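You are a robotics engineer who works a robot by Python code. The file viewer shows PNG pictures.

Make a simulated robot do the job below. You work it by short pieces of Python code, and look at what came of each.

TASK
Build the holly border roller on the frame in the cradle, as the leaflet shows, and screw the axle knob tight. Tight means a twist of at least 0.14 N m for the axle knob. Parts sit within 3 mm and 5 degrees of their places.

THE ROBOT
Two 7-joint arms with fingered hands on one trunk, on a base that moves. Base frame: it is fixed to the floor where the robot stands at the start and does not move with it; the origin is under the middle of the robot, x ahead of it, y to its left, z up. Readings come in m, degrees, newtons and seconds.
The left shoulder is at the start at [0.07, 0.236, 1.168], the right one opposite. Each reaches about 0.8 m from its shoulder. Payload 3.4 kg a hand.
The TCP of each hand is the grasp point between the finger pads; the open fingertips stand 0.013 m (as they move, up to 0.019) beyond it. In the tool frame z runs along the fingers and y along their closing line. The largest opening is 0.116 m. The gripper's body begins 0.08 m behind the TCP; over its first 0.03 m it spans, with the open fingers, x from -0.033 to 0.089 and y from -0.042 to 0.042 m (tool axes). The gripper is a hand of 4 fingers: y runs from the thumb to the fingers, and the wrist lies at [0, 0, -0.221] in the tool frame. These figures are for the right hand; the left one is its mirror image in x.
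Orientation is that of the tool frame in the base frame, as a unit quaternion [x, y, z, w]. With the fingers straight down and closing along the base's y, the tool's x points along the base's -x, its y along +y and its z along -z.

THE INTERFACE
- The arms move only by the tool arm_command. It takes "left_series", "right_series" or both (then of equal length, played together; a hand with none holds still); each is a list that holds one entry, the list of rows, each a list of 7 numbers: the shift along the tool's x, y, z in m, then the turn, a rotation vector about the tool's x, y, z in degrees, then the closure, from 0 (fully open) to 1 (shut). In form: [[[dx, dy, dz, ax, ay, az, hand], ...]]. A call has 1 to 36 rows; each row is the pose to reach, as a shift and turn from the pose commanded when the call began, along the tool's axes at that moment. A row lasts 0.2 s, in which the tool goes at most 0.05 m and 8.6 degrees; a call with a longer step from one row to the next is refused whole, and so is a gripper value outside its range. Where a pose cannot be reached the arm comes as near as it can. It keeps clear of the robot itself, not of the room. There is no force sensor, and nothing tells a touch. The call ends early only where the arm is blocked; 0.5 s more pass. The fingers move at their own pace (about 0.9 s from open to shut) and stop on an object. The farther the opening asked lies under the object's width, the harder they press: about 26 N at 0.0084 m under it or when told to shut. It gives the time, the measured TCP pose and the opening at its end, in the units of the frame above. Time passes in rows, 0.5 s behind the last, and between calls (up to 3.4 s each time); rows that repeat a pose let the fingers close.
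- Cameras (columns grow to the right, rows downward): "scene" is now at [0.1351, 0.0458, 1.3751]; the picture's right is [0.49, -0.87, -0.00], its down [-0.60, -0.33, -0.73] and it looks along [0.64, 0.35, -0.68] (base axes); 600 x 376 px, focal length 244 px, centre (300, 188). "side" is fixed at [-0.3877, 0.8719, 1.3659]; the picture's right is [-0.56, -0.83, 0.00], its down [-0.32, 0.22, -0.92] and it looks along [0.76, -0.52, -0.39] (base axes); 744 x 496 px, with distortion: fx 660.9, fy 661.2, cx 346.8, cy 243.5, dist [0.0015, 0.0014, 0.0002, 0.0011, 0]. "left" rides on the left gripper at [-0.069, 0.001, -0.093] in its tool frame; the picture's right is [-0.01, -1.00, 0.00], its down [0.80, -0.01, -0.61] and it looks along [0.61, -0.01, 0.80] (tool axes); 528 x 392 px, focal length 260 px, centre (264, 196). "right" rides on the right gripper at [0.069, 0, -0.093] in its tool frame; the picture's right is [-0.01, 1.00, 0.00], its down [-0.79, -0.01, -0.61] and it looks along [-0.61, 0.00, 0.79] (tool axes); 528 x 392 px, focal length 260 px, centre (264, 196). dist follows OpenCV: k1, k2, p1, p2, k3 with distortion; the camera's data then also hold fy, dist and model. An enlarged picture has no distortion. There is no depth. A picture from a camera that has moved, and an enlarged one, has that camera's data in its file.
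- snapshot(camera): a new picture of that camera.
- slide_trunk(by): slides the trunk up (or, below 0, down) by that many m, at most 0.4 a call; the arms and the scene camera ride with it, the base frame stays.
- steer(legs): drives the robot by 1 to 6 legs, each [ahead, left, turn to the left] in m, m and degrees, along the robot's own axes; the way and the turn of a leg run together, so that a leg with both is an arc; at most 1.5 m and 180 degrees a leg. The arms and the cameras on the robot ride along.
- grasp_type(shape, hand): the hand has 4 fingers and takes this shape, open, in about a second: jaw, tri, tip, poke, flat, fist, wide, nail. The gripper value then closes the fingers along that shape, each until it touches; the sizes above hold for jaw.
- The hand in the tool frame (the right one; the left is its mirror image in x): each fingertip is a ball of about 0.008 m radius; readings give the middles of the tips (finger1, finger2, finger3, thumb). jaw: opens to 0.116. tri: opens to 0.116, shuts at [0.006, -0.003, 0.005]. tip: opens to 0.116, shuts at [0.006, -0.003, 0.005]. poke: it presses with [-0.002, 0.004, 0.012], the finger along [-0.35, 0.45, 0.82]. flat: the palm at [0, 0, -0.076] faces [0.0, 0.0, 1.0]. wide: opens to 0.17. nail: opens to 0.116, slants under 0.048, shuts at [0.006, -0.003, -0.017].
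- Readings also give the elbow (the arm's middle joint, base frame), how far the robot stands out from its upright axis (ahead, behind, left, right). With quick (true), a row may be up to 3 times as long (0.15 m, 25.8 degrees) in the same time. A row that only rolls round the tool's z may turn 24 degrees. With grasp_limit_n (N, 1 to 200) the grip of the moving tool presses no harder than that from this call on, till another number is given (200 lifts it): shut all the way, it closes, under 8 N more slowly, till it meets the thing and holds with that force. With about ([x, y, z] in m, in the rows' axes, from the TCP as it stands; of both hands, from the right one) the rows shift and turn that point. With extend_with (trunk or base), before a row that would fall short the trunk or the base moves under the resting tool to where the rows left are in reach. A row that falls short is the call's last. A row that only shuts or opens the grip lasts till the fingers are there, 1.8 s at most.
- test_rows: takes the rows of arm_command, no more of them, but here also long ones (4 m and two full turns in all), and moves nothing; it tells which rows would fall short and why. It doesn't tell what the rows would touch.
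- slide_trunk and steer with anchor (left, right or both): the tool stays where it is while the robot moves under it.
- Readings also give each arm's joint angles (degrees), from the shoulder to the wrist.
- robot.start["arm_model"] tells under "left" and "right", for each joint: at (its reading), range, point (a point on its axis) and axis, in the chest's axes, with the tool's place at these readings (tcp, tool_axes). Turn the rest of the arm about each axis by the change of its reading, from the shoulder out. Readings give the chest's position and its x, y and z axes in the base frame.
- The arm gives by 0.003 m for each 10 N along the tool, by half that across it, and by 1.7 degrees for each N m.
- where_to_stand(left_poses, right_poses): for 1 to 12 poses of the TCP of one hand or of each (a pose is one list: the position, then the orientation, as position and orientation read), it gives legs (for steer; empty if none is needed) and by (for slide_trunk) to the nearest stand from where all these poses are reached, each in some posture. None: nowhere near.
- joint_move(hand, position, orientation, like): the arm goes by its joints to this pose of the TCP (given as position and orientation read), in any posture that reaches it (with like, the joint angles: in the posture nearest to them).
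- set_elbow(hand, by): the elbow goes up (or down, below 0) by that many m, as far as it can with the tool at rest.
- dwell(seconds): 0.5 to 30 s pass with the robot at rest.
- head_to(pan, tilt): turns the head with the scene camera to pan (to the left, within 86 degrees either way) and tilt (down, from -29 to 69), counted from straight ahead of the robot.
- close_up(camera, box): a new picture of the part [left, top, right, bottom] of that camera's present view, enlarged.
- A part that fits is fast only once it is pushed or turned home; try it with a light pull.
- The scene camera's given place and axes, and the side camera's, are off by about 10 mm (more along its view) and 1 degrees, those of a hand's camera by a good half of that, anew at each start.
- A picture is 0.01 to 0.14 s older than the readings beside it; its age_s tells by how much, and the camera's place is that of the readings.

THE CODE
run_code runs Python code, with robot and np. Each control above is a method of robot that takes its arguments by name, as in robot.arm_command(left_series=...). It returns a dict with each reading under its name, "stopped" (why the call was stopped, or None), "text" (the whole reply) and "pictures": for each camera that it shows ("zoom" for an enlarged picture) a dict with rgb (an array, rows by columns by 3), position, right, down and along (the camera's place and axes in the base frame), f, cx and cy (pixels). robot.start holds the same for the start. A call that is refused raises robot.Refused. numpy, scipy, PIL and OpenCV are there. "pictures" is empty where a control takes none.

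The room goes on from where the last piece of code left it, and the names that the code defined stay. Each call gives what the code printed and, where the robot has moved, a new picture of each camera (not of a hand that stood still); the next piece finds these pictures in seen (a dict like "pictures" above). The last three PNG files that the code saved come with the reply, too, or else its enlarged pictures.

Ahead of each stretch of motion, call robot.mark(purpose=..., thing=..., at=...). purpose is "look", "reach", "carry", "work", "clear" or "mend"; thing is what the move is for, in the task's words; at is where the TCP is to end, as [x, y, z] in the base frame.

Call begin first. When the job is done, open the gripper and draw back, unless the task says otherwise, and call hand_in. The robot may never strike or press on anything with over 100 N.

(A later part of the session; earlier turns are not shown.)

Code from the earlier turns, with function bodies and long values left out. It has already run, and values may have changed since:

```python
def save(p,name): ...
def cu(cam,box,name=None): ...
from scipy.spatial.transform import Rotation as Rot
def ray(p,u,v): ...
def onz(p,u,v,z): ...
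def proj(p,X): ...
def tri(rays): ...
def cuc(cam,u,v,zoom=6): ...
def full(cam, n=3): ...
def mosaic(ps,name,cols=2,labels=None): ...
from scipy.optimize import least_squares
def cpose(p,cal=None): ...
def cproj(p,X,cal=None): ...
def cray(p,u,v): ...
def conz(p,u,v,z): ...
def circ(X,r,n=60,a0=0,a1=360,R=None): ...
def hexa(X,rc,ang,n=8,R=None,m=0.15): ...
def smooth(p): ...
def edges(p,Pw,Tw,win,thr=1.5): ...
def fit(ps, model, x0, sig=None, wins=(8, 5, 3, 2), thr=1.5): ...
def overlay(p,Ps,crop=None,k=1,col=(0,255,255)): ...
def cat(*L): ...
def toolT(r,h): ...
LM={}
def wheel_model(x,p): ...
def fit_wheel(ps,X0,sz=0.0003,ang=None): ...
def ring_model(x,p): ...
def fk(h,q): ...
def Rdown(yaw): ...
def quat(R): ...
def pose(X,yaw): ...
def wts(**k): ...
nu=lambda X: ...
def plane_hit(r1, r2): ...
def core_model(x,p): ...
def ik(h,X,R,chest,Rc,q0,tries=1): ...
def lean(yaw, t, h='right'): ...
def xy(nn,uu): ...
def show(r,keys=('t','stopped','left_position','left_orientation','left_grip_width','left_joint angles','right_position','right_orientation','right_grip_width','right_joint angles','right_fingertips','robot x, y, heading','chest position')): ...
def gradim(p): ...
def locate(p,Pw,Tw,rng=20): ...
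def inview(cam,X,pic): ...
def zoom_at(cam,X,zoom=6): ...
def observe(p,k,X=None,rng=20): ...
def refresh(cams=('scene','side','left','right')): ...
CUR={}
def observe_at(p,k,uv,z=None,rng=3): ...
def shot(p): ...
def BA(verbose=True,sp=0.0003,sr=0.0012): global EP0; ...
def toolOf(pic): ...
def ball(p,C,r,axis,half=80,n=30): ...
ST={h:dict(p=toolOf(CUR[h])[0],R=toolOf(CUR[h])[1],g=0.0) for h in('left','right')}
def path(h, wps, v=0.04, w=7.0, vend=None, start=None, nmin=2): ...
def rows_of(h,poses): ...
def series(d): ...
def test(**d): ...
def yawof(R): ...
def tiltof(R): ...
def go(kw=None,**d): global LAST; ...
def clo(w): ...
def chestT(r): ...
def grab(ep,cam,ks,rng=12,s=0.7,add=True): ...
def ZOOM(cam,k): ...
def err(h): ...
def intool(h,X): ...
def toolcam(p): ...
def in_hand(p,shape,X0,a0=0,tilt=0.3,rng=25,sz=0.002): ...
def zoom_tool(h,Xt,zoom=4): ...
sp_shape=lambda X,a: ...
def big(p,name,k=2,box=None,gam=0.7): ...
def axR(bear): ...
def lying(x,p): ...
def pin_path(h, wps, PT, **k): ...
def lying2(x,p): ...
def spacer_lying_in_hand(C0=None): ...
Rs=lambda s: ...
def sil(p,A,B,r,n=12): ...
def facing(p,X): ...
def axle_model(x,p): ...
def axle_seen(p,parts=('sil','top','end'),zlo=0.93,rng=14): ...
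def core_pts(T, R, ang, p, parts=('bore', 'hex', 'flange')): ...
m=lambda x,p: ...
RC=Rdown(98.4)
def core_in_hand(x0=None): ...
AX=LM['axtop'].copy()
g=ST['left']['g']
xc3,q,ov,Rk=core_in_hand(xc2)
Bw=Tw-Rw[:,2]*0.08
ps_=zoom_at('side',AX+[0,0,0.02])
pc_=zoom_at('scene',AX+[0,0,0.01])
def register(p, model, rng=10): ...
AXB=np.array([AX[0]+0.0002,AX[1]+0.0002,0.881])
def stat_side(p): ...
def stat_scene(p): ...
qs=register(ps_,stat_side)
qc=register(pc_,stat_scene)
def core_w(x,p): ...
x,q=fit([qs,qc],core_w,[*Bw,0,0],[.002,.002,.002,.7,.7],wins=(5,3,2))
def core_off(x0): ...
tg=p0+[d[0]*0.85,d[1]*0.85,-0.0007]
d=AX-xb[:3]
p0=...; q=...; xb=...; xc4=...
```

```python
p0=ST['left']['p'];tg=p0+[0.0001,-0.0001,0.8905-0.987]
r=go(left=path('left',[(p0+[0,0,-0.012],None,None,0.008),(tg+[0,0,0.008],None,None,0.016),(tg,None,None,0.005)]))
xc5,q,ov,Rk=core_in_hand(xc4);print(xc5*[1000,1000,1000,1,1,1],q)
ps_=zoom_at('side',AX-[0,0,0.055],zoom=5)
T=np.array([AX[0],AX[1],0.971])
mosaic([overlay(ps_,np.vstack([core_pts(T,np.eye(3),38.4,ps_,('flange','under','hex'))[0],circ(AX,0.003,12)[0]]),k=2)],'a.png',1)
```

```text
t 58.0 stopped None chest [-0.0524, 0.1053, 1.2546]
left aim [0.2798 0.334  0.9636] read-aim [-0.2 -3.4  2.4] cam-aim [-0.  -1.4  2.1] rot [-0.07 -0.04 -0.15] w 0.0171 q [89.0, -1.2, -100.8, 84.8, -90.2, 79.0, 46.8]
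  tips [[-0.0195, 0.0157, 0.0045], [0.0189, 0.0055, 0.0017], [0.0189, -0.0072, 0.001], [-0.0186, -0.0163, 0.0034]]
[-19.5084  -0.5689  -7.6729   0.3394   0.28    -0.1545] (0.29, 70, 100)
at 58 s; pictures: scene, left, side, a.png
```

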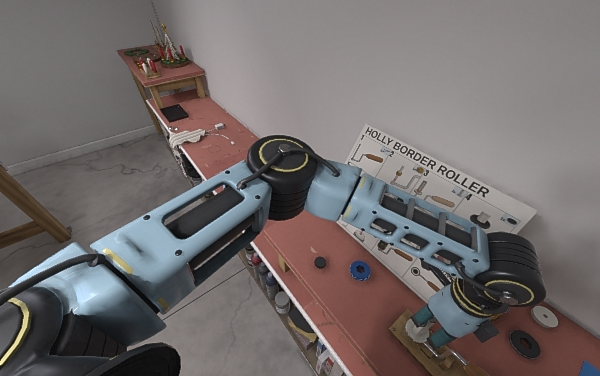

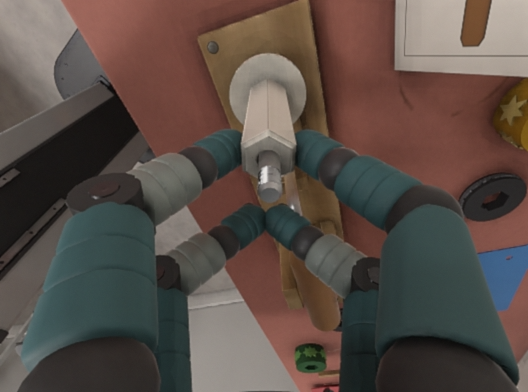

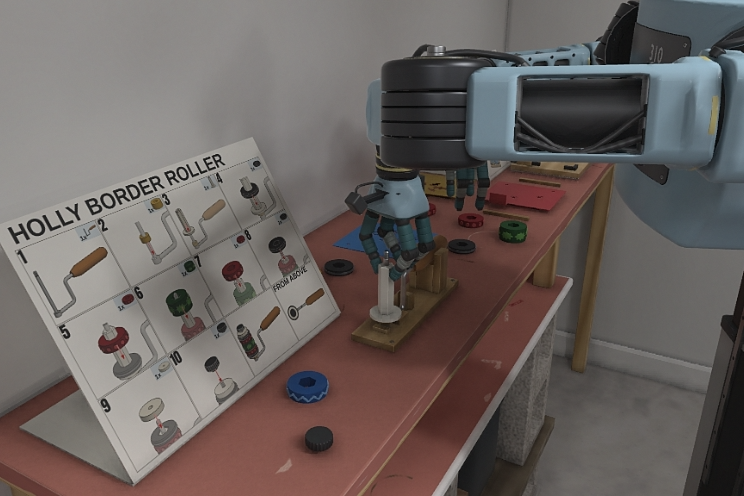

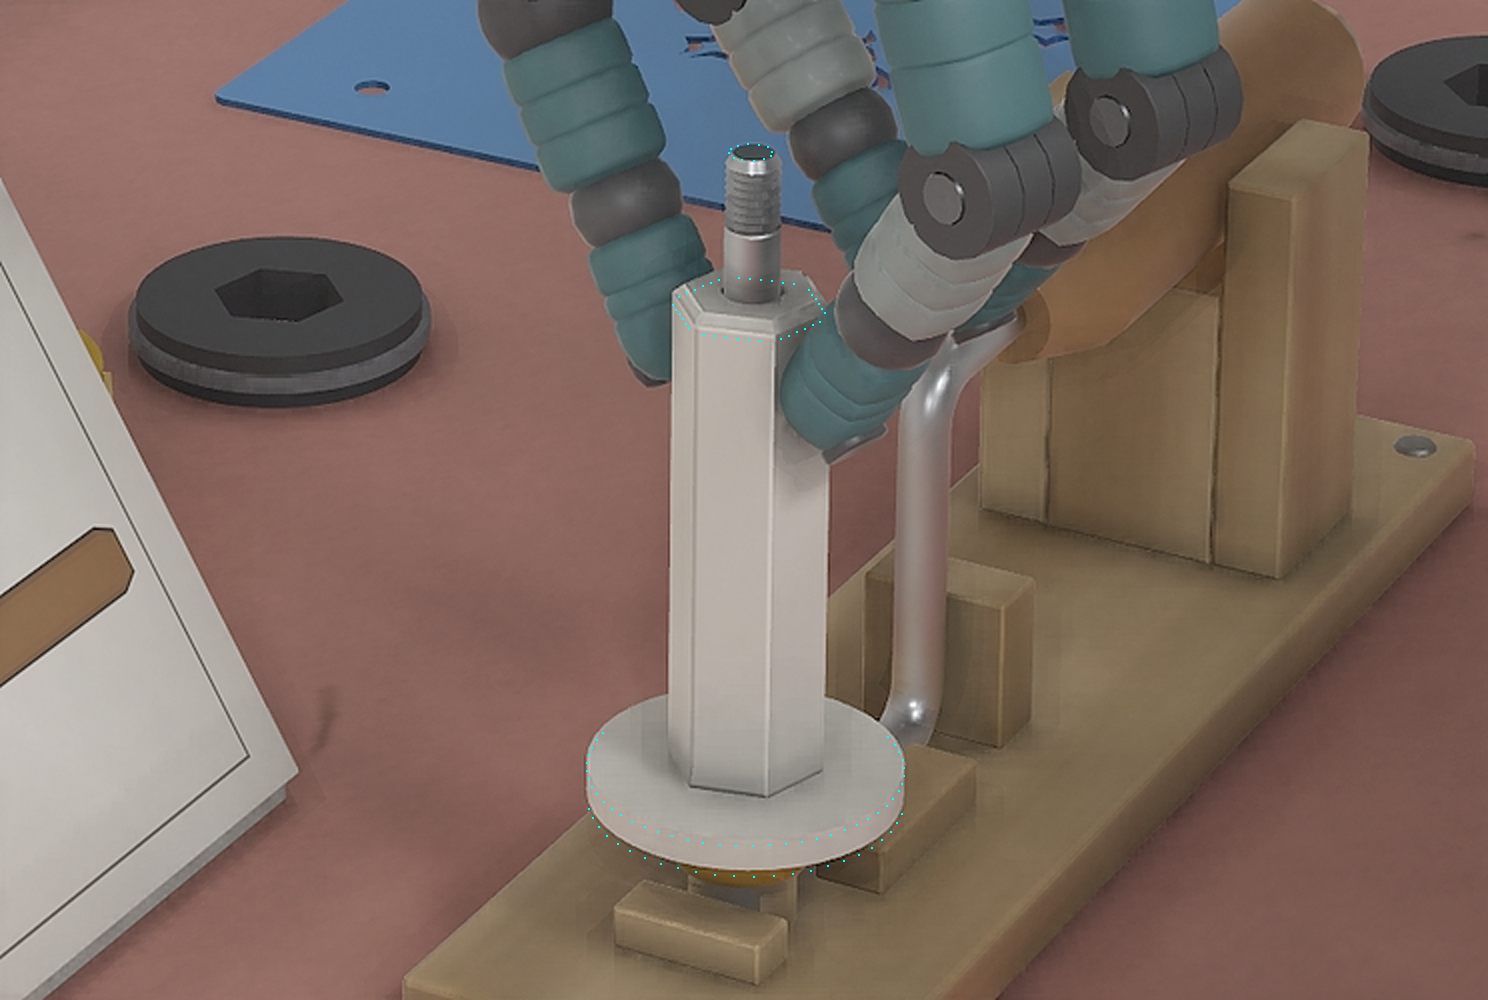

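```python
p0=ST['left']['p'];g=clo(0.036);PARK=np.array([0.125,0.565,1.09])
robot.mark(purpose='clear',thing='hex core',at=PARK.tolist())
st=dict(p=p0-[0,0,0.001],R=RC,g=g)
pp=[(st['p'],RC,g)]+path('left',[(p0+[0,0,0.05],None,None,0.025),(p0+[-0.04,0.07,0.10],Rdown(106),clo(0.045)),(PARK,Rdown(125),clo(0.06))],start=st)
r=go(left=pp)
ps_=zoom_at('side',AX-[0,0,0.055],zoom=5);pc_=zoom_at('scene',AX-[0,0,0.04]);pl_=zoom_at('left',AX-[0,0,0.045],zoom=4)
def core_seat(x,p):
    T=x[:3];L=[core_pts(T,np.eye(3),x[3],p,('flange','under'))]
    a0=facing(p,T)
    for k in range(6):
        a=x[3]+60*k
        if np.cos(np.radians(a-a0))>-0.35:
            c=np.array([np.cos(np.radians(a)),np.sin(np.radians(a)),0])*0.01150
            L.append((T+c-np.array([0,0,1.])*np.linspace(0.006,0.06,10)[:,None],np.tile([0,0,1.],(10,1))))
    return cat(*L)
m=lambda x,p:core_seat(np.array([x[0],x[1],x[2],38.4]),p)
x,q=fit([ps_],m,[AX[0],AX[1],0.971],[.0005,.0005,.002],wins=(5,3,2));print(x,q);CZ=x[2]
T=np.array([AX[0],AX[1],CZ])
mosaic([overlay(p,np.vstack([core_seat(np.array([*T,38.4]),p)[0],hexa(T-[0,0,.0017],.0115,38.4)[0]])) for p in(ps_,pc_,pl_)],'a.png',2)
B1=LM['black1'].copy()
robot.mark(purpose='reach',thing='first black wheel',at=[B1[0],B1[1],0.872])
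e=err('right');tg=np.array([B1[0]-e[0],B1[1]-e[1],0.890])
r=go(right=path('right',[(tg,Rdown(59),clo(0.055),0.022)]))
wh_shape=lambda X,a:cat(circ(X,0.0256,72),hexa(X,0.012,a))
def wheel_in_hand(z0,a0,h='right',xy0=(0,0),tilt=0.3,zoom=2.3):
    p=zoom_tool(h,[xy0[0],xy0[1],z0],zoom=zoom)
    return in_hand(p,wh_shape,[xy0[0],xy0[1],z0],a0,tilt=tilt,rng=14)
def tool_ang(h,aw): return (yawof(toolOf(CUR[h])[1])+180-aw)%60
x,q,ov=wheel_in_hand(0.020,tool_ang('right',40.9));print(x*[1000,1000,1000,1,1,1],q,tool_ang('right',40.9));xw=x
big(ov,'b.png',gam=1)
```

```text
t 61.5 stopped None chest [-0.0544, 0.1055, 1.2584]
left aim [0.125 0.565 1.09 ] read-aim [-0.9 -2.5  1. ] cam-aim [-0.9 -1.2  0.5] rot [-0.34  0.08 -0.05] w 0.0594 q [100.1, 47.4, -92.4, 105.2, -81.9, 92.9, 45.4]
  tips [[-0.0197, 0.0374, 0.0052], [0.0195, 0.0378, 0.0051], [0.0185, -0.0387, 0.0048], [-0.0188, -0.0377, 0.0042]]
[0.2788 0.3519 0.9714] (0.25, 101, 104)
t 63.0 stopped None chest [-0.0541, 0.1073, 1.2606]
right aim [0.4427 0.0436 0.89  ] read-aim [-1.2 -0.9  1. ] cam-aim [-1.5  0.1 -0.3] rot [0.05 0.03 0.02] w 0.0556 q [99.5, 104.8, -128.6, 125.9, -110.4, 68.0, 104.5]
  tips [[0.0185, 0.0367, 0.0042], [-0.0194, 0.0352, 0.004], [-0.019, -0.0351, 0.0036], [0.0194, -0.0359, 0.0048]]
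[-0.8205 -0.6135 19.4078 18.1863  0.0867  0.1233] (0.14, 103, 120) 18.119935444399232
at 63 s; pictures: scene, right, left, side, a.png, b.png
```

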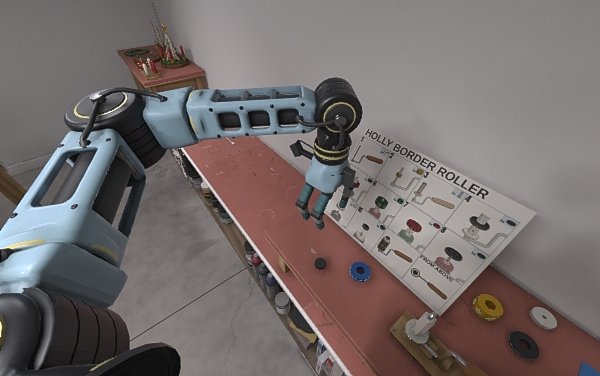

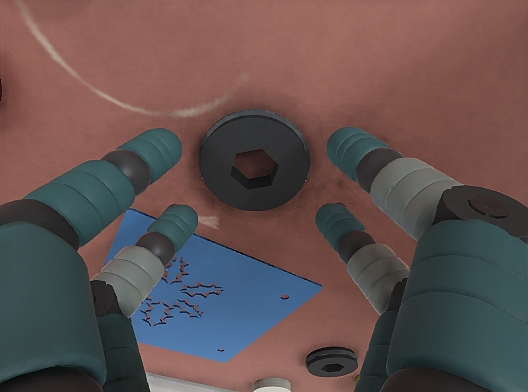

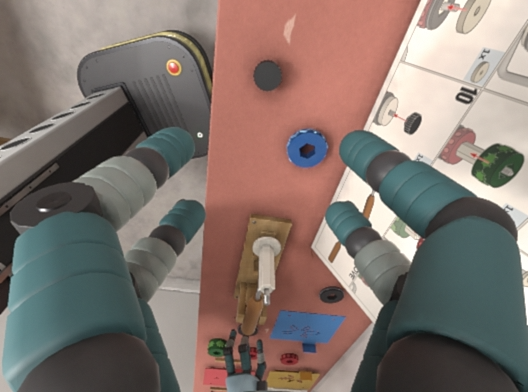

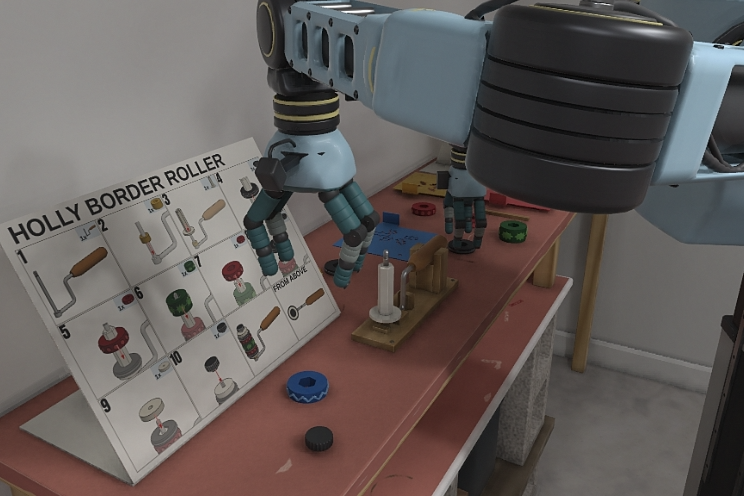

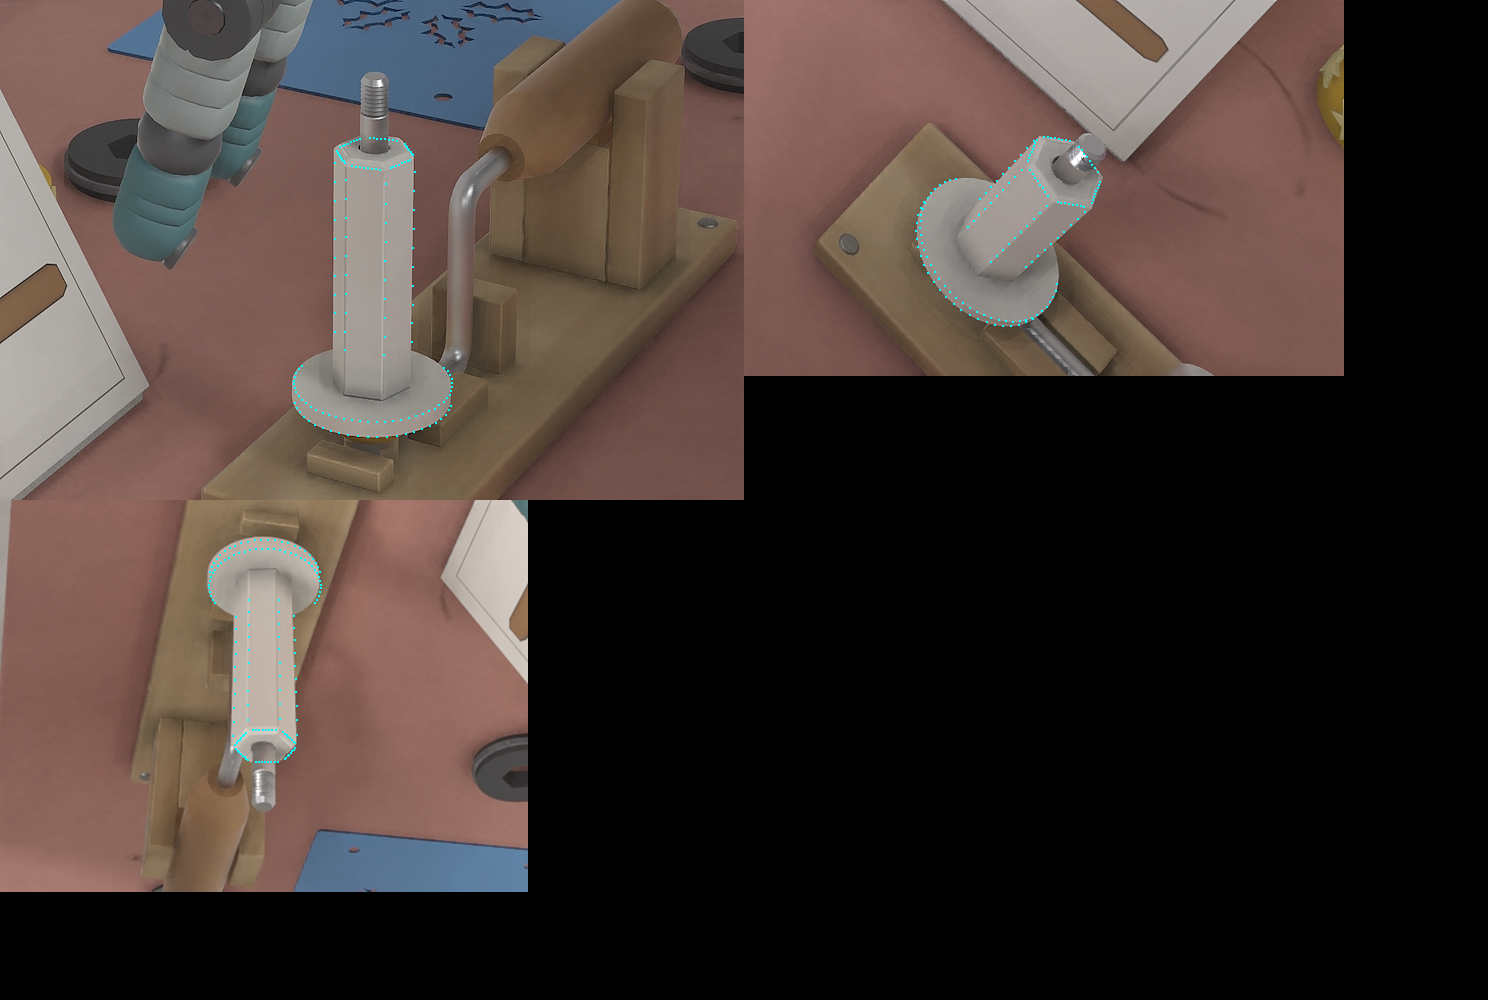

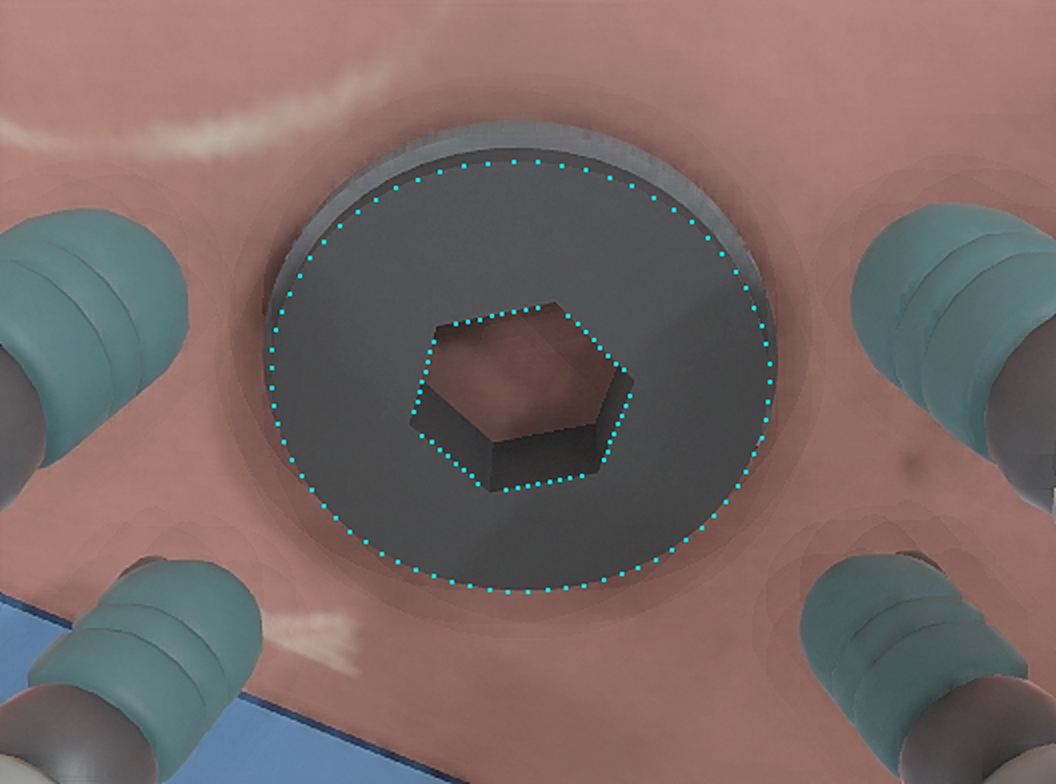

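```python
Rw_=ST['right']['R'];tg=ST['right']['p']+Rw_@np.array([xw[0],xw[1]+0.0003,0.0172])
pp=path('right',[(tg,None,None,0.007)])
r=go(kw=dict(grasp_limit_n=7),right=pp+[(tg,Rw_,clo(0.047)),(tg,Rw_,clo(0.039)),(tg,Rw_,clo(0.031))])
x,q,ov=wheel_in_hand(0.0025,xw[3],tilt=1);print(x*[1000,1000,1000,1,1,1],q);xw=x
big(ov,'b.png',gam=1)
ps_=zoom_at('side',B1);big(ps_,'a.png',k=4,box=(240,130,520,330))
```

```text
t 65.0 stopped None chest [-0.0543, 0.1065, 1.2575]
right aim [0.4434 0.0442 0.8728] read-aim [-0.9 -1.4  1. ] cam-aim [ 0.8  0.6 -0. ] rot [-0.06 -0.08  0.04] w 0.0401 q [91.0, 101.3, -123.8, 124.0, -110.2, 63.3, 106.3]
  tips [[0.0194, 0.0275, 0.0038], [-0.0194, 0.0241, 0.0034], [-0.0192, -0.026, 0.004], [0.0202, -0.028, 0.0037]]
[ 0.8566 -0.1196  2.4855 17.0711 -0.1975 -0.3064] (0.22, 111, 120)
at 65 s; pictures: scene, right, side, b.png, a.png
```

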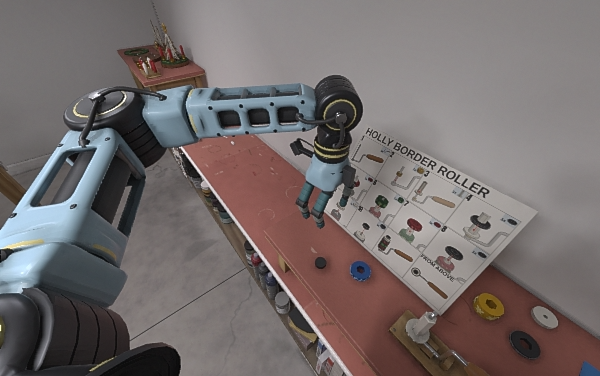

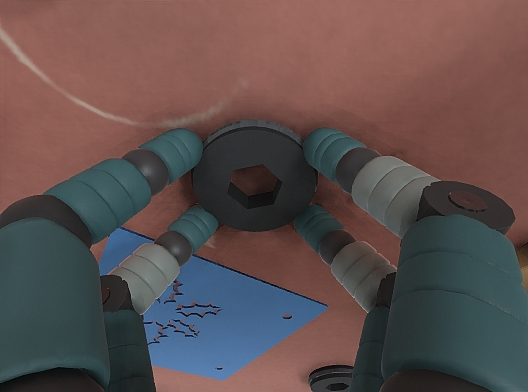

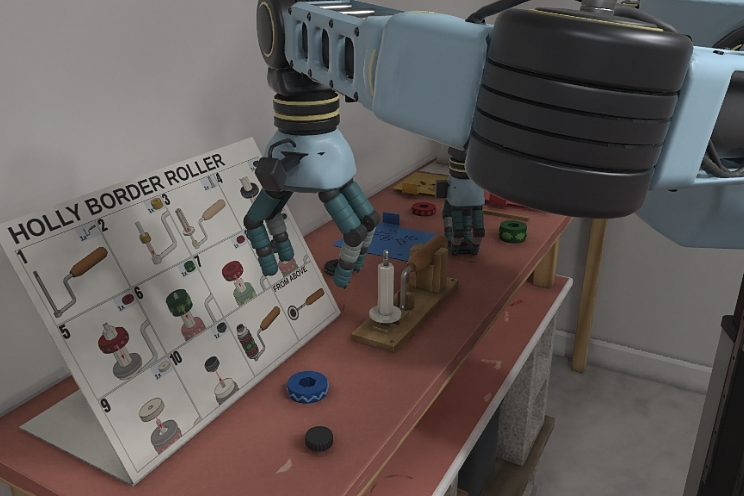

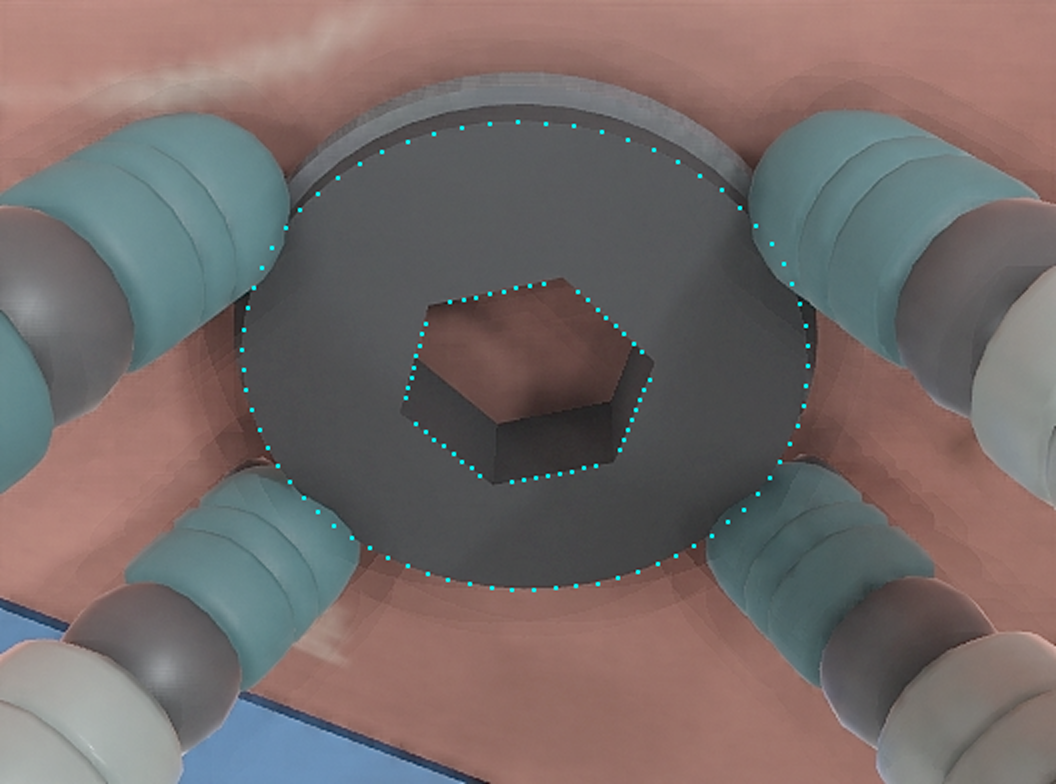

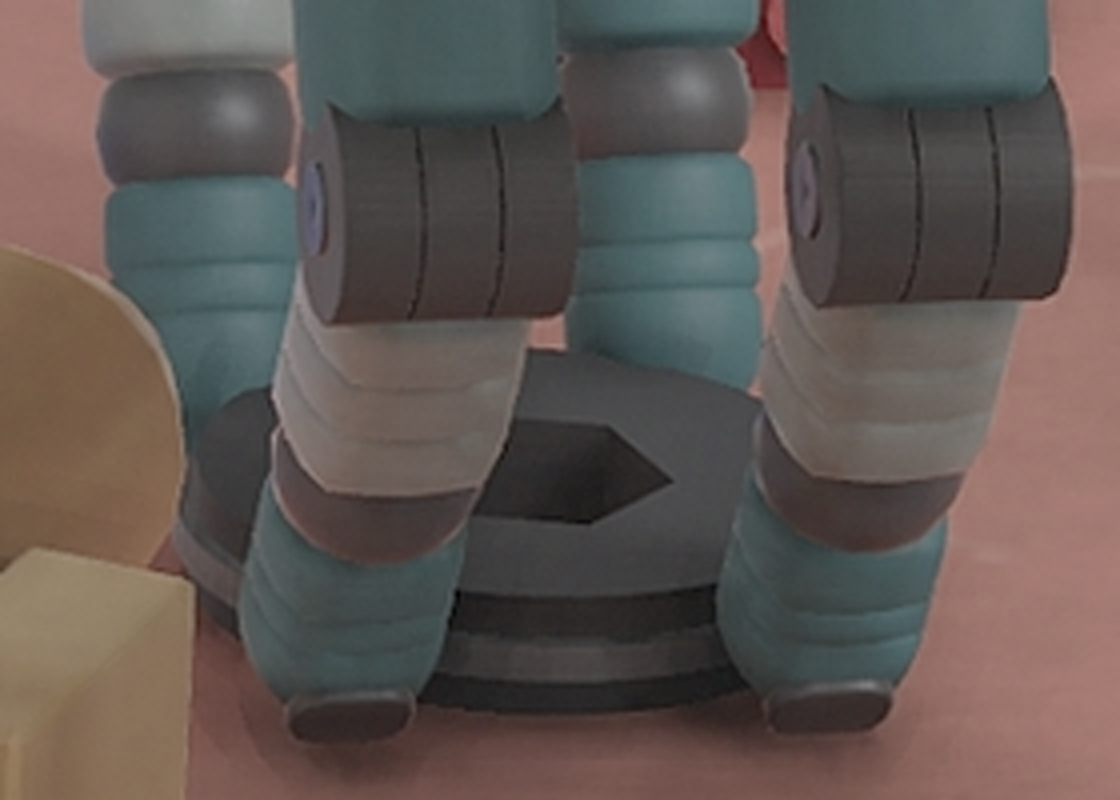

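```python
robot.mark(purpose='carry',thing='first black wheel',at=[AX[0],AX[1],0.922])
p0=ST['right']['p'];g=ST['right']['g']
r=go(right=[(p0+[0,0,dz],Rw_,g) for dz in(0.004,0.012,0.022)])
x,q,ov=wheel_in_hand(xw[2],xw[3],tilt=1,xy0=xw[:2]);print(x*[1000,1000,1000,1,1,1],q);xw=x
big(ov,'b.png',gam=1)
```

```text
t 66.2 stopped None chest [-0.0542, 0.1064, 1.2575]
right aim [0.4434 0.0442 0.8948] read-aim [-0.5 -0.5  1. ] cam-aim [ 1.6  0.4 -0.4] rot [ 0.06 -0.14 -0.06] w 0.0399 q [91.8, 104.1, -120.2, 126.4, -108.3, 67.6, 104.7]
  tips [[0.0194, 0.0275, 0.0038], [-0.0194, 0.0241, 0.0034], [-0.0192, -0.026, 0.004], [0.0187, -0.0272, 0.0038]]
[ 0.8152  0.0094  2.5843 16.9605 -0.0866 -0.3323] (0.25, 103, 120)
at 66 s; pictures: scene, right, side, b.png
```

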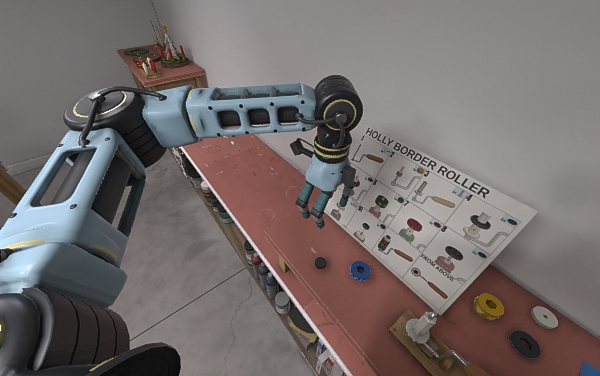

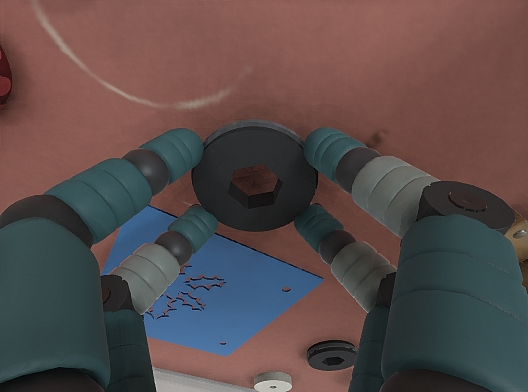

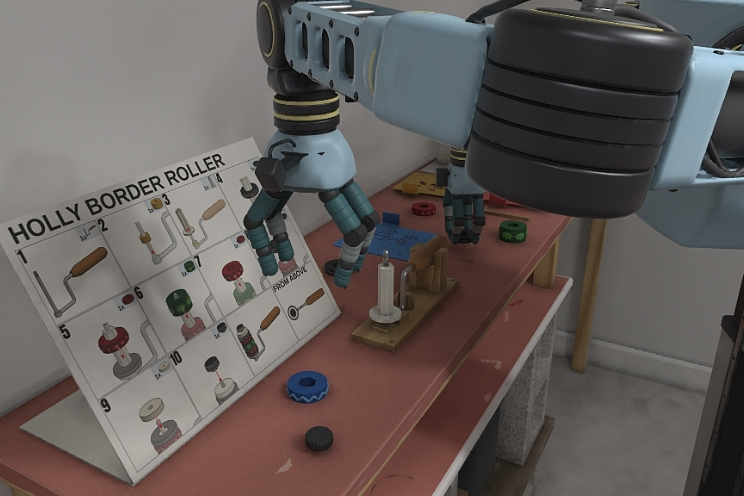

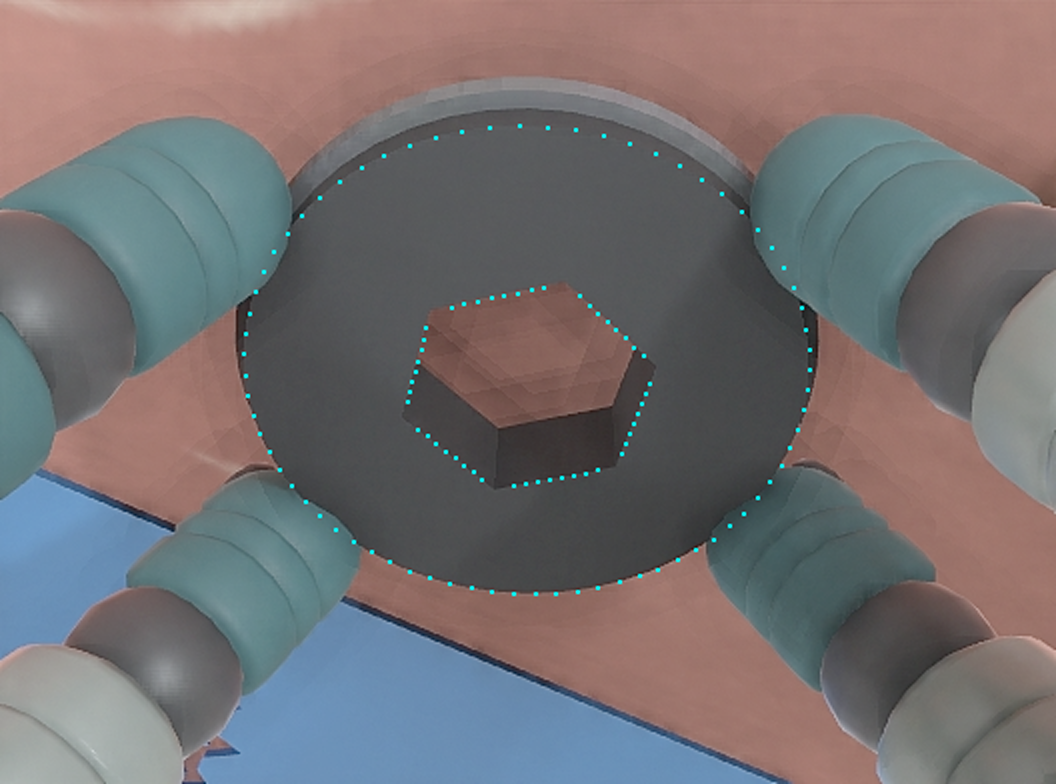

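```python
def core_model2(x,p,ztop_hidden=0.0,zlow=0.897,top=True):
    T=np.array([x[0],x[1],CZ]);a0=facing(p,T);L=[]
    if top: L+=[hexa(T-[0,0,0.0016],0.0114,x[2],6),hexa(T,0.0098,x[2],5)]
    for k in range(6):
        a=x[2]+60*k
        if np.cos(np.radians(a-a0))>-0.3:
            c=np.array([np.cos(np.radians(a)),np.sin(np.radians(a)),0])*0.0114
            zz=np.linspace(zlow+0.003,CZ-0.003-ztop_hidden,12)
            L.append((np.array([T[0],T[1],0])+c+np.array([0,0,1.])*zz[:,None],np.tile([0,0,1.],(12,1))))
    return cat(*L)
def axle_top_model(p): 
    a0=facing(p,AX);return cat(circ(AX,0.003,20),sil(p,AX-[0,0,0.012],AX-[0,0,0.020],0.004,6),circ(AX-[0,0,0.011],0.004,8,a0-70,a0+70))
def measure_core(zlow=0.897,a0=38.4,cams=('side','scene','left')):
    qs=[]
    for c in cams:
        p=zoom_at(c,np.array([AX[0],AX[1],0.965]),zoom=6);qs.append(register(p,axle_top_model,rng=6))
    m=lambda x,p:core_model2(x,p,zlow=max(zlow,0.93))
    x,q=fit(qs,m,[AX[0],AX[1],a0],[.0005,.0005,3],wins=(3,2,1.5),thr=0.8);print('core',x,q,(x[:2]-AX[:2])*1000)
    return x,[overlay(p,m(x,p)[0],crop=190,k=2) for p in qs]
refresh()
CO,ovs=measure_core();mosaic(ovs,'a.png',3)
def place_yaw(at,ca,near=112):
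    y=(ca+at-180)%60;return y+60*round((near-y)/60)
def carry_wheel(xw,th,CO,via,gap=0.003,near=112):
    Y=place_yaw(xw[3],CO[2],near);Rp=Rdown(Y);p0=ST['right']['p'];y0=yawof(ST['right']['R'])%360
    at=lambda z:np.array([CO[0],CO[1],z+th])-Rp@xw[:3]     # z: height of the wheel's underside
    print('yaw',y0,'->',Y)
    return path('right',[(v,Rdown(y0+(Y-y0)*s),None) for v,s in via]+[(at(1.018)+[*xy(0,-0.035),0],Rdown(y0+(Y-y0)*0.97),None),(at(1.003),Rp,None,0.018),(at(CZ+gap),Rp,None,0.011)],v=0.035)
p0=ST['right']['p']
pp=carry_wheel(xw,0.010,CO,[(p0+[*xy(0,0.03),0.09],0.25),(np.array([*xy(0.405,0.03),1.035]),0.65)])
test(right=pp)
```

```text
reg side -0.3 -0.02 39 40
reg scene 2.77 2.33 33 40
reg left -1.61 3.27 34 40
core [ 0.2787  0.3519 38.6749] (0.56, 219, 342) [-0.067   0.3433]
yaw 59.00000000000001 -> 115.63535344694432
TEST {'right': 18} every row is in reach
right fingertips at the last pose, as now bent (base frame): [[0.262, 0.324, 0.983], [0.248, 0.359, 0.983], [0.294, 0.381, 0.983], [0.311, 0.347, 0.983]]
at 66 s; pictures: scene, side, a.png
```

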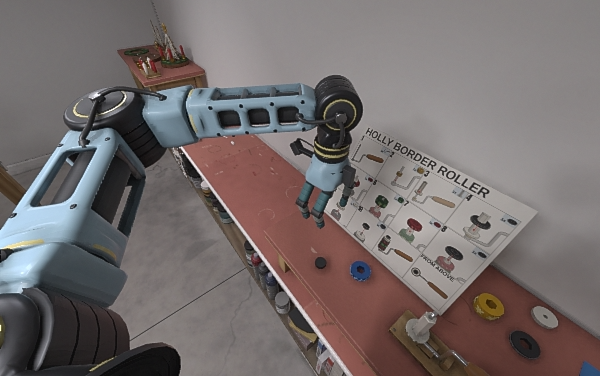

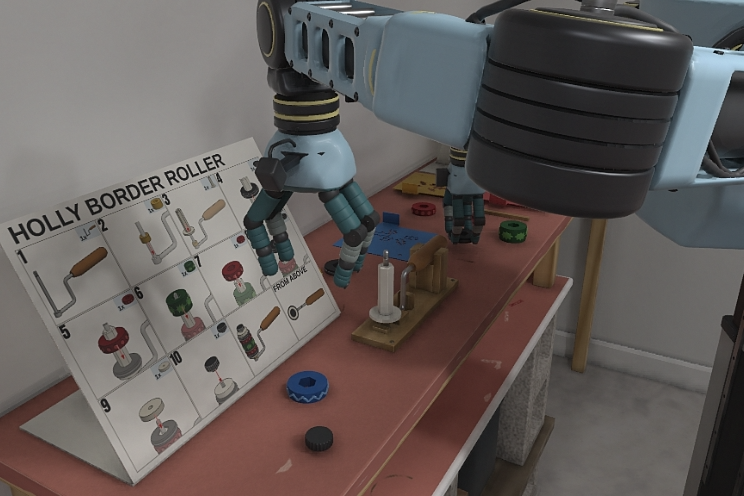

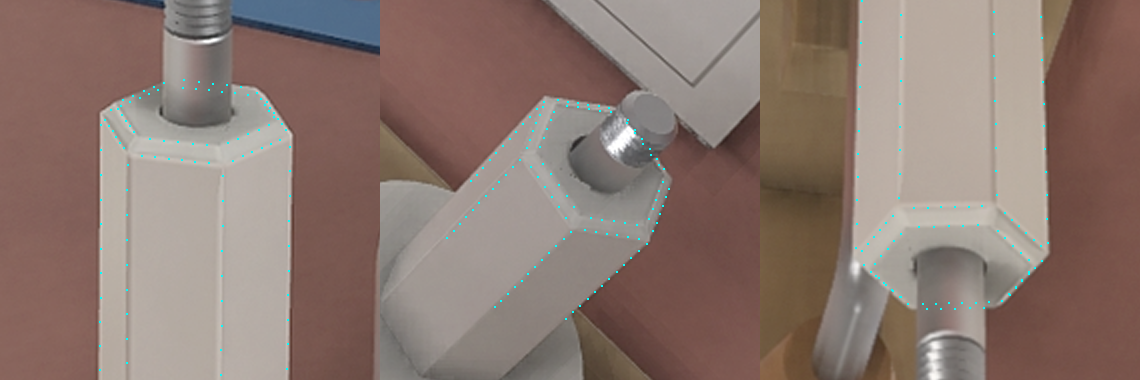

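```python
r=go(right=pp)
def wheel_offset(xw,th,CO,zlow=0.897,gap=0.003,name='a.png'):
    refresh(('left',))
    p=zoom_tool('right',xw[:3],zoom=2.3)
    x,q,ov=in_hand(p,wh_shape,xw[:3],xw[3],tilt=1,rng=8);print('in hand',x*[1000,1000,1000,1,1,1],q)
    pt,Rt=toolOf(CUR['right']);Ww=pt+Rt@x[:3];aw=(yawof(Rt)+180-x[3]);da=(CO[2]-aw+30)%60-30
    Rt2=Rt@Rot.from_rotvec(np.radians([x[4],x[5],0])).as_matrix();print('tilt',np.degrees(-Rt2[:2,2]).round(2),'kin offset',((np.array([CO[0],CO[1],CZ+th])-Ww)*1000).round(2),'angle',round(da,2))
    qs=[];ovs=[]
    for c in('side','left'):
        pz=zoom_at(c,np.array([AX[0],AX[1],0.965]),zoom=6 if c=='side' else 4.5)
        mm=lambda p_:cat(core_model2(CO,p_,ztop_hidden=0.014 if c=='side' else 0.024,zlow=max(zlow,0.92),top=False),circ(AX,0.003,30)) 
        qs.append(register(pz,mm,rng=6))
    vis=AX[2]>Ww[2]-0.004
    if vis:
        pa=zoom_at('right',AX,zoom=6);uv,xx,qq,pts=observe(pa,'axtop',X=AX,rng=22);print('axle in hand cam',(uv-cproj(pa,AX)).round(1),qq,xx[2].round(2))
        qr=dict(p);s=p['f']/pa['f'];qr['cx']=p['cx']+(uv-cproj(pa,AX))[0]*s;qr['cy']=p['cy']+(uv-cproj(pa,AX))[1]*s
    def m(y,p_):
        X=y[:3]
        if p_['cam']=='right': return cat(circ(X,0.0256,72),hexa(X,0.012,aw))
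        a0=facing(p_,X);return cat(circ(X,0.0256,60),hexa(X,0.012,aw,5),circ(X-[0,0,th],0.0256,20,a0-45,a0+45))
    y1,q1=fit(qs,m,Ww,[.002,.002,.002],wins=(5,3,2));T=np.array([CO[0],CO[1],CZ+th]);print('side+left',((T-y1)*1000).round(2),q1);y=y1
    if vis:
        y,q2=fit(qs+[qr],m,y1,[.002,.002,.002],wins=(5,3,2));print('all',((T-y)*1000).round(2),q2);qs=qs+[qr]
    else: qs=qs+[p]
    mosaic([overlay(p_,np.vstack([m(y,p_)[0],circ(AX,0.003,12)[0]]),crop=200,k=1.5 if p_['cam']!='right' else 1) for p_ in qs],name,3)
    return x,T-y,da
xw,d,da=wheel_offset(xw,0.010,CO)
```

```text
t 71.0 stopped None chest [-0.0532, 0.1085, 1.257]
right aim [0.2784 0.3527 0.987 ] read-aim [-0.3 -1.   1.3] cam-aim [ 0.1 -1.  -1.5] rot [-0.17 -0.26 -0.01] w 0.0393 q [94.1, 34.0, -102.6, 111.9, -90.9, 79.3, 99.6]
  tips [[0.0192, 0.0265, 0.0043], [-0.0194, 0.0241, 0.0034], [-0.0194, -0.0256, 0.0038], [0.0187, -0.0272, 0.0038]]
in hand [ 0.6834 -0.1092  2.5571 17.33   -0.0463 -0.3544] (0.23, 103, 120)
tilt [-0.07 -0.13] kin offset [-0.13  0.84 -1.5 ] angle 0.38
reg side -0.28 0.13 66 78
reg left -1.97 -5.43 55 78
axle in hand cam [  8.9 -14.7] (0.22, 22, 24) 0.98
side+left [-1.26  1.12 -2.46] (0.31, 152, 220)
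all [-0.55  0.4  -2.95] (0.49, 225, 340)
at 71 s; pictures: scene, right, side, a.png
```

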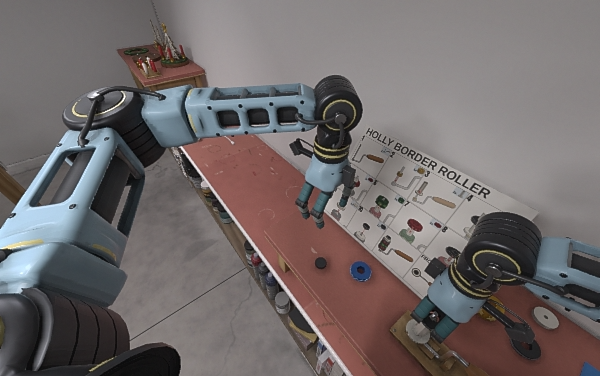

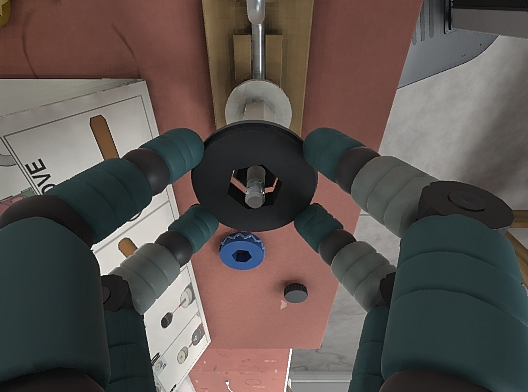

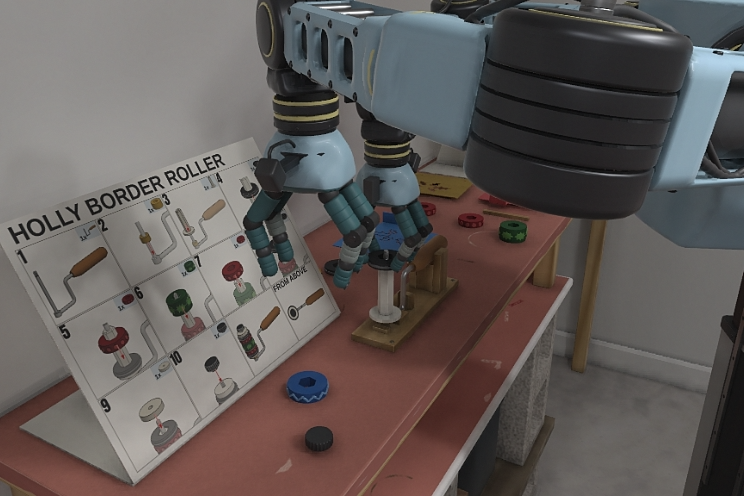

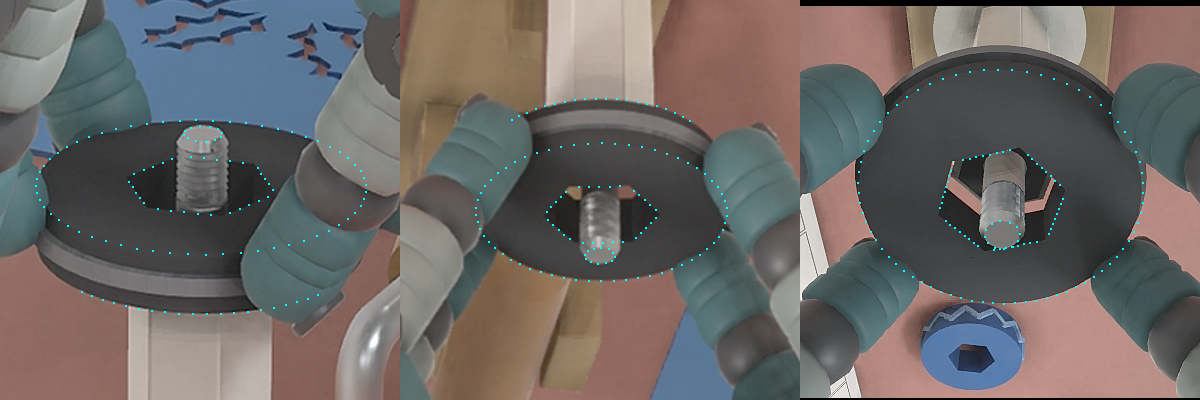

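```python
def insert_wheel(xw,d,da,th,ztop_end,first=0.005):
    Rp=Rot.from_euler('z',da,degrees=True).as_matrix()@ST['right']['R'];g=ST['right']['g']
    p0=ST['right']['p']+[d[0],d[1],0];z0=CZ+th-d[2]      # z0: present height of the wheel's top
    dz=-d[2]+first
    r=go(right=[(p0-[0,0,dz*s],Rp,g) for s in(0.12,0.4,0.7,1.0)])
    p=zoom_tool('right',xw[:3],zoom=2.3);x,q,ov=in_hand(p,wh_shape,xw[:3],xw[3],tilt=1.5,rng=14);print('in hand',x*[1000,1000,1000,1,1,1],q)
    big(ov,'b.png',k=1,gam=1)
    ok=q[1]>60 and abs(x[2]-xw[2])<0.0008 and np.abs(x[4:]-xw[4:]).max()<1.5 and abs(toolOf(CUR['right'])[0][2]-ST['right']['p'][2])<0.0028
    if not ok: print('NOT OK');return x,False
    tg=p0-[0,0,z0-ztop_end]
    if ST['right']['p'][2]-tg[2]>0.0005:
        r=go(right=path('right',[(tg,None,None,0.014)]))
        p=zoom_tool('right',xw[:3],zoom=2.3);x,q,ov=in_hand(p,wh_shape,xw[:3],xw[3],tilt=1.5,rng=8);print('in hand',x*[1000,1000,1000,1,1,1],q)
    return x,True
xw2,ok=insert_wheel(xw,np.array([-0.0006,0.0005,d[2]]),da*0.7,0.010,0.9178)
ps_=zoom_at('side',AX-[0,0,0.045],zoom=5);big(ps_,'a.png',k=1)
```

```text
t 72.2 stopped None chest [-0.0533, 0.1084, 1.2569]
right aim [0.2778 0.3532 0.9791] read-aim [-0.4 -0.4  1.6] cam-aim [-0.8  0.6 -0.1] rot [-0.29 -0.24 -0.18] w 0.0387 q [93.3, 33.4, -103.2, 111.4, -91.8, 78.7, 99.8]
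  tips [[0.0192, 0.0265, 0.0043], [-0.0194, 0.0241, 0.0034], [-0.0199, -0.0256, 0.0041], [0.0187, -0.0272, 0.0038]]
in hand [ 0.6726 -0.1297  2.8333 17.209   0.6049 -0.0921] (0.25, 97, 120)
t 73.8 stopped None chest [-0.0539, 0.1081, 1.2573]
right aim [0.2778 0.3532 0.9204] read-aim [0.5 0.8 0.2] cam-aim [ 0.6  0.8 -1.1] rot [-0.22 -0.22 -0.23] w 0.0387 q [87.8, 31.3, -108.1, 107.7, -98.1, 72.5, 99.9]
  tips [[0.0192, 0.0265, 0.0043], [-0.0194, 0.0241, 0.0034], [-0.0199, -0.0256, 0.0041], [0.0187, -0.0272, 0.0038]]
in hand [ 0.7029 -0.1628  2.7925 16.454   0.3591  0.2377] (0.31, 72, 120)
at 74 s; pictures: scene, right, side, b.png, a.png
```

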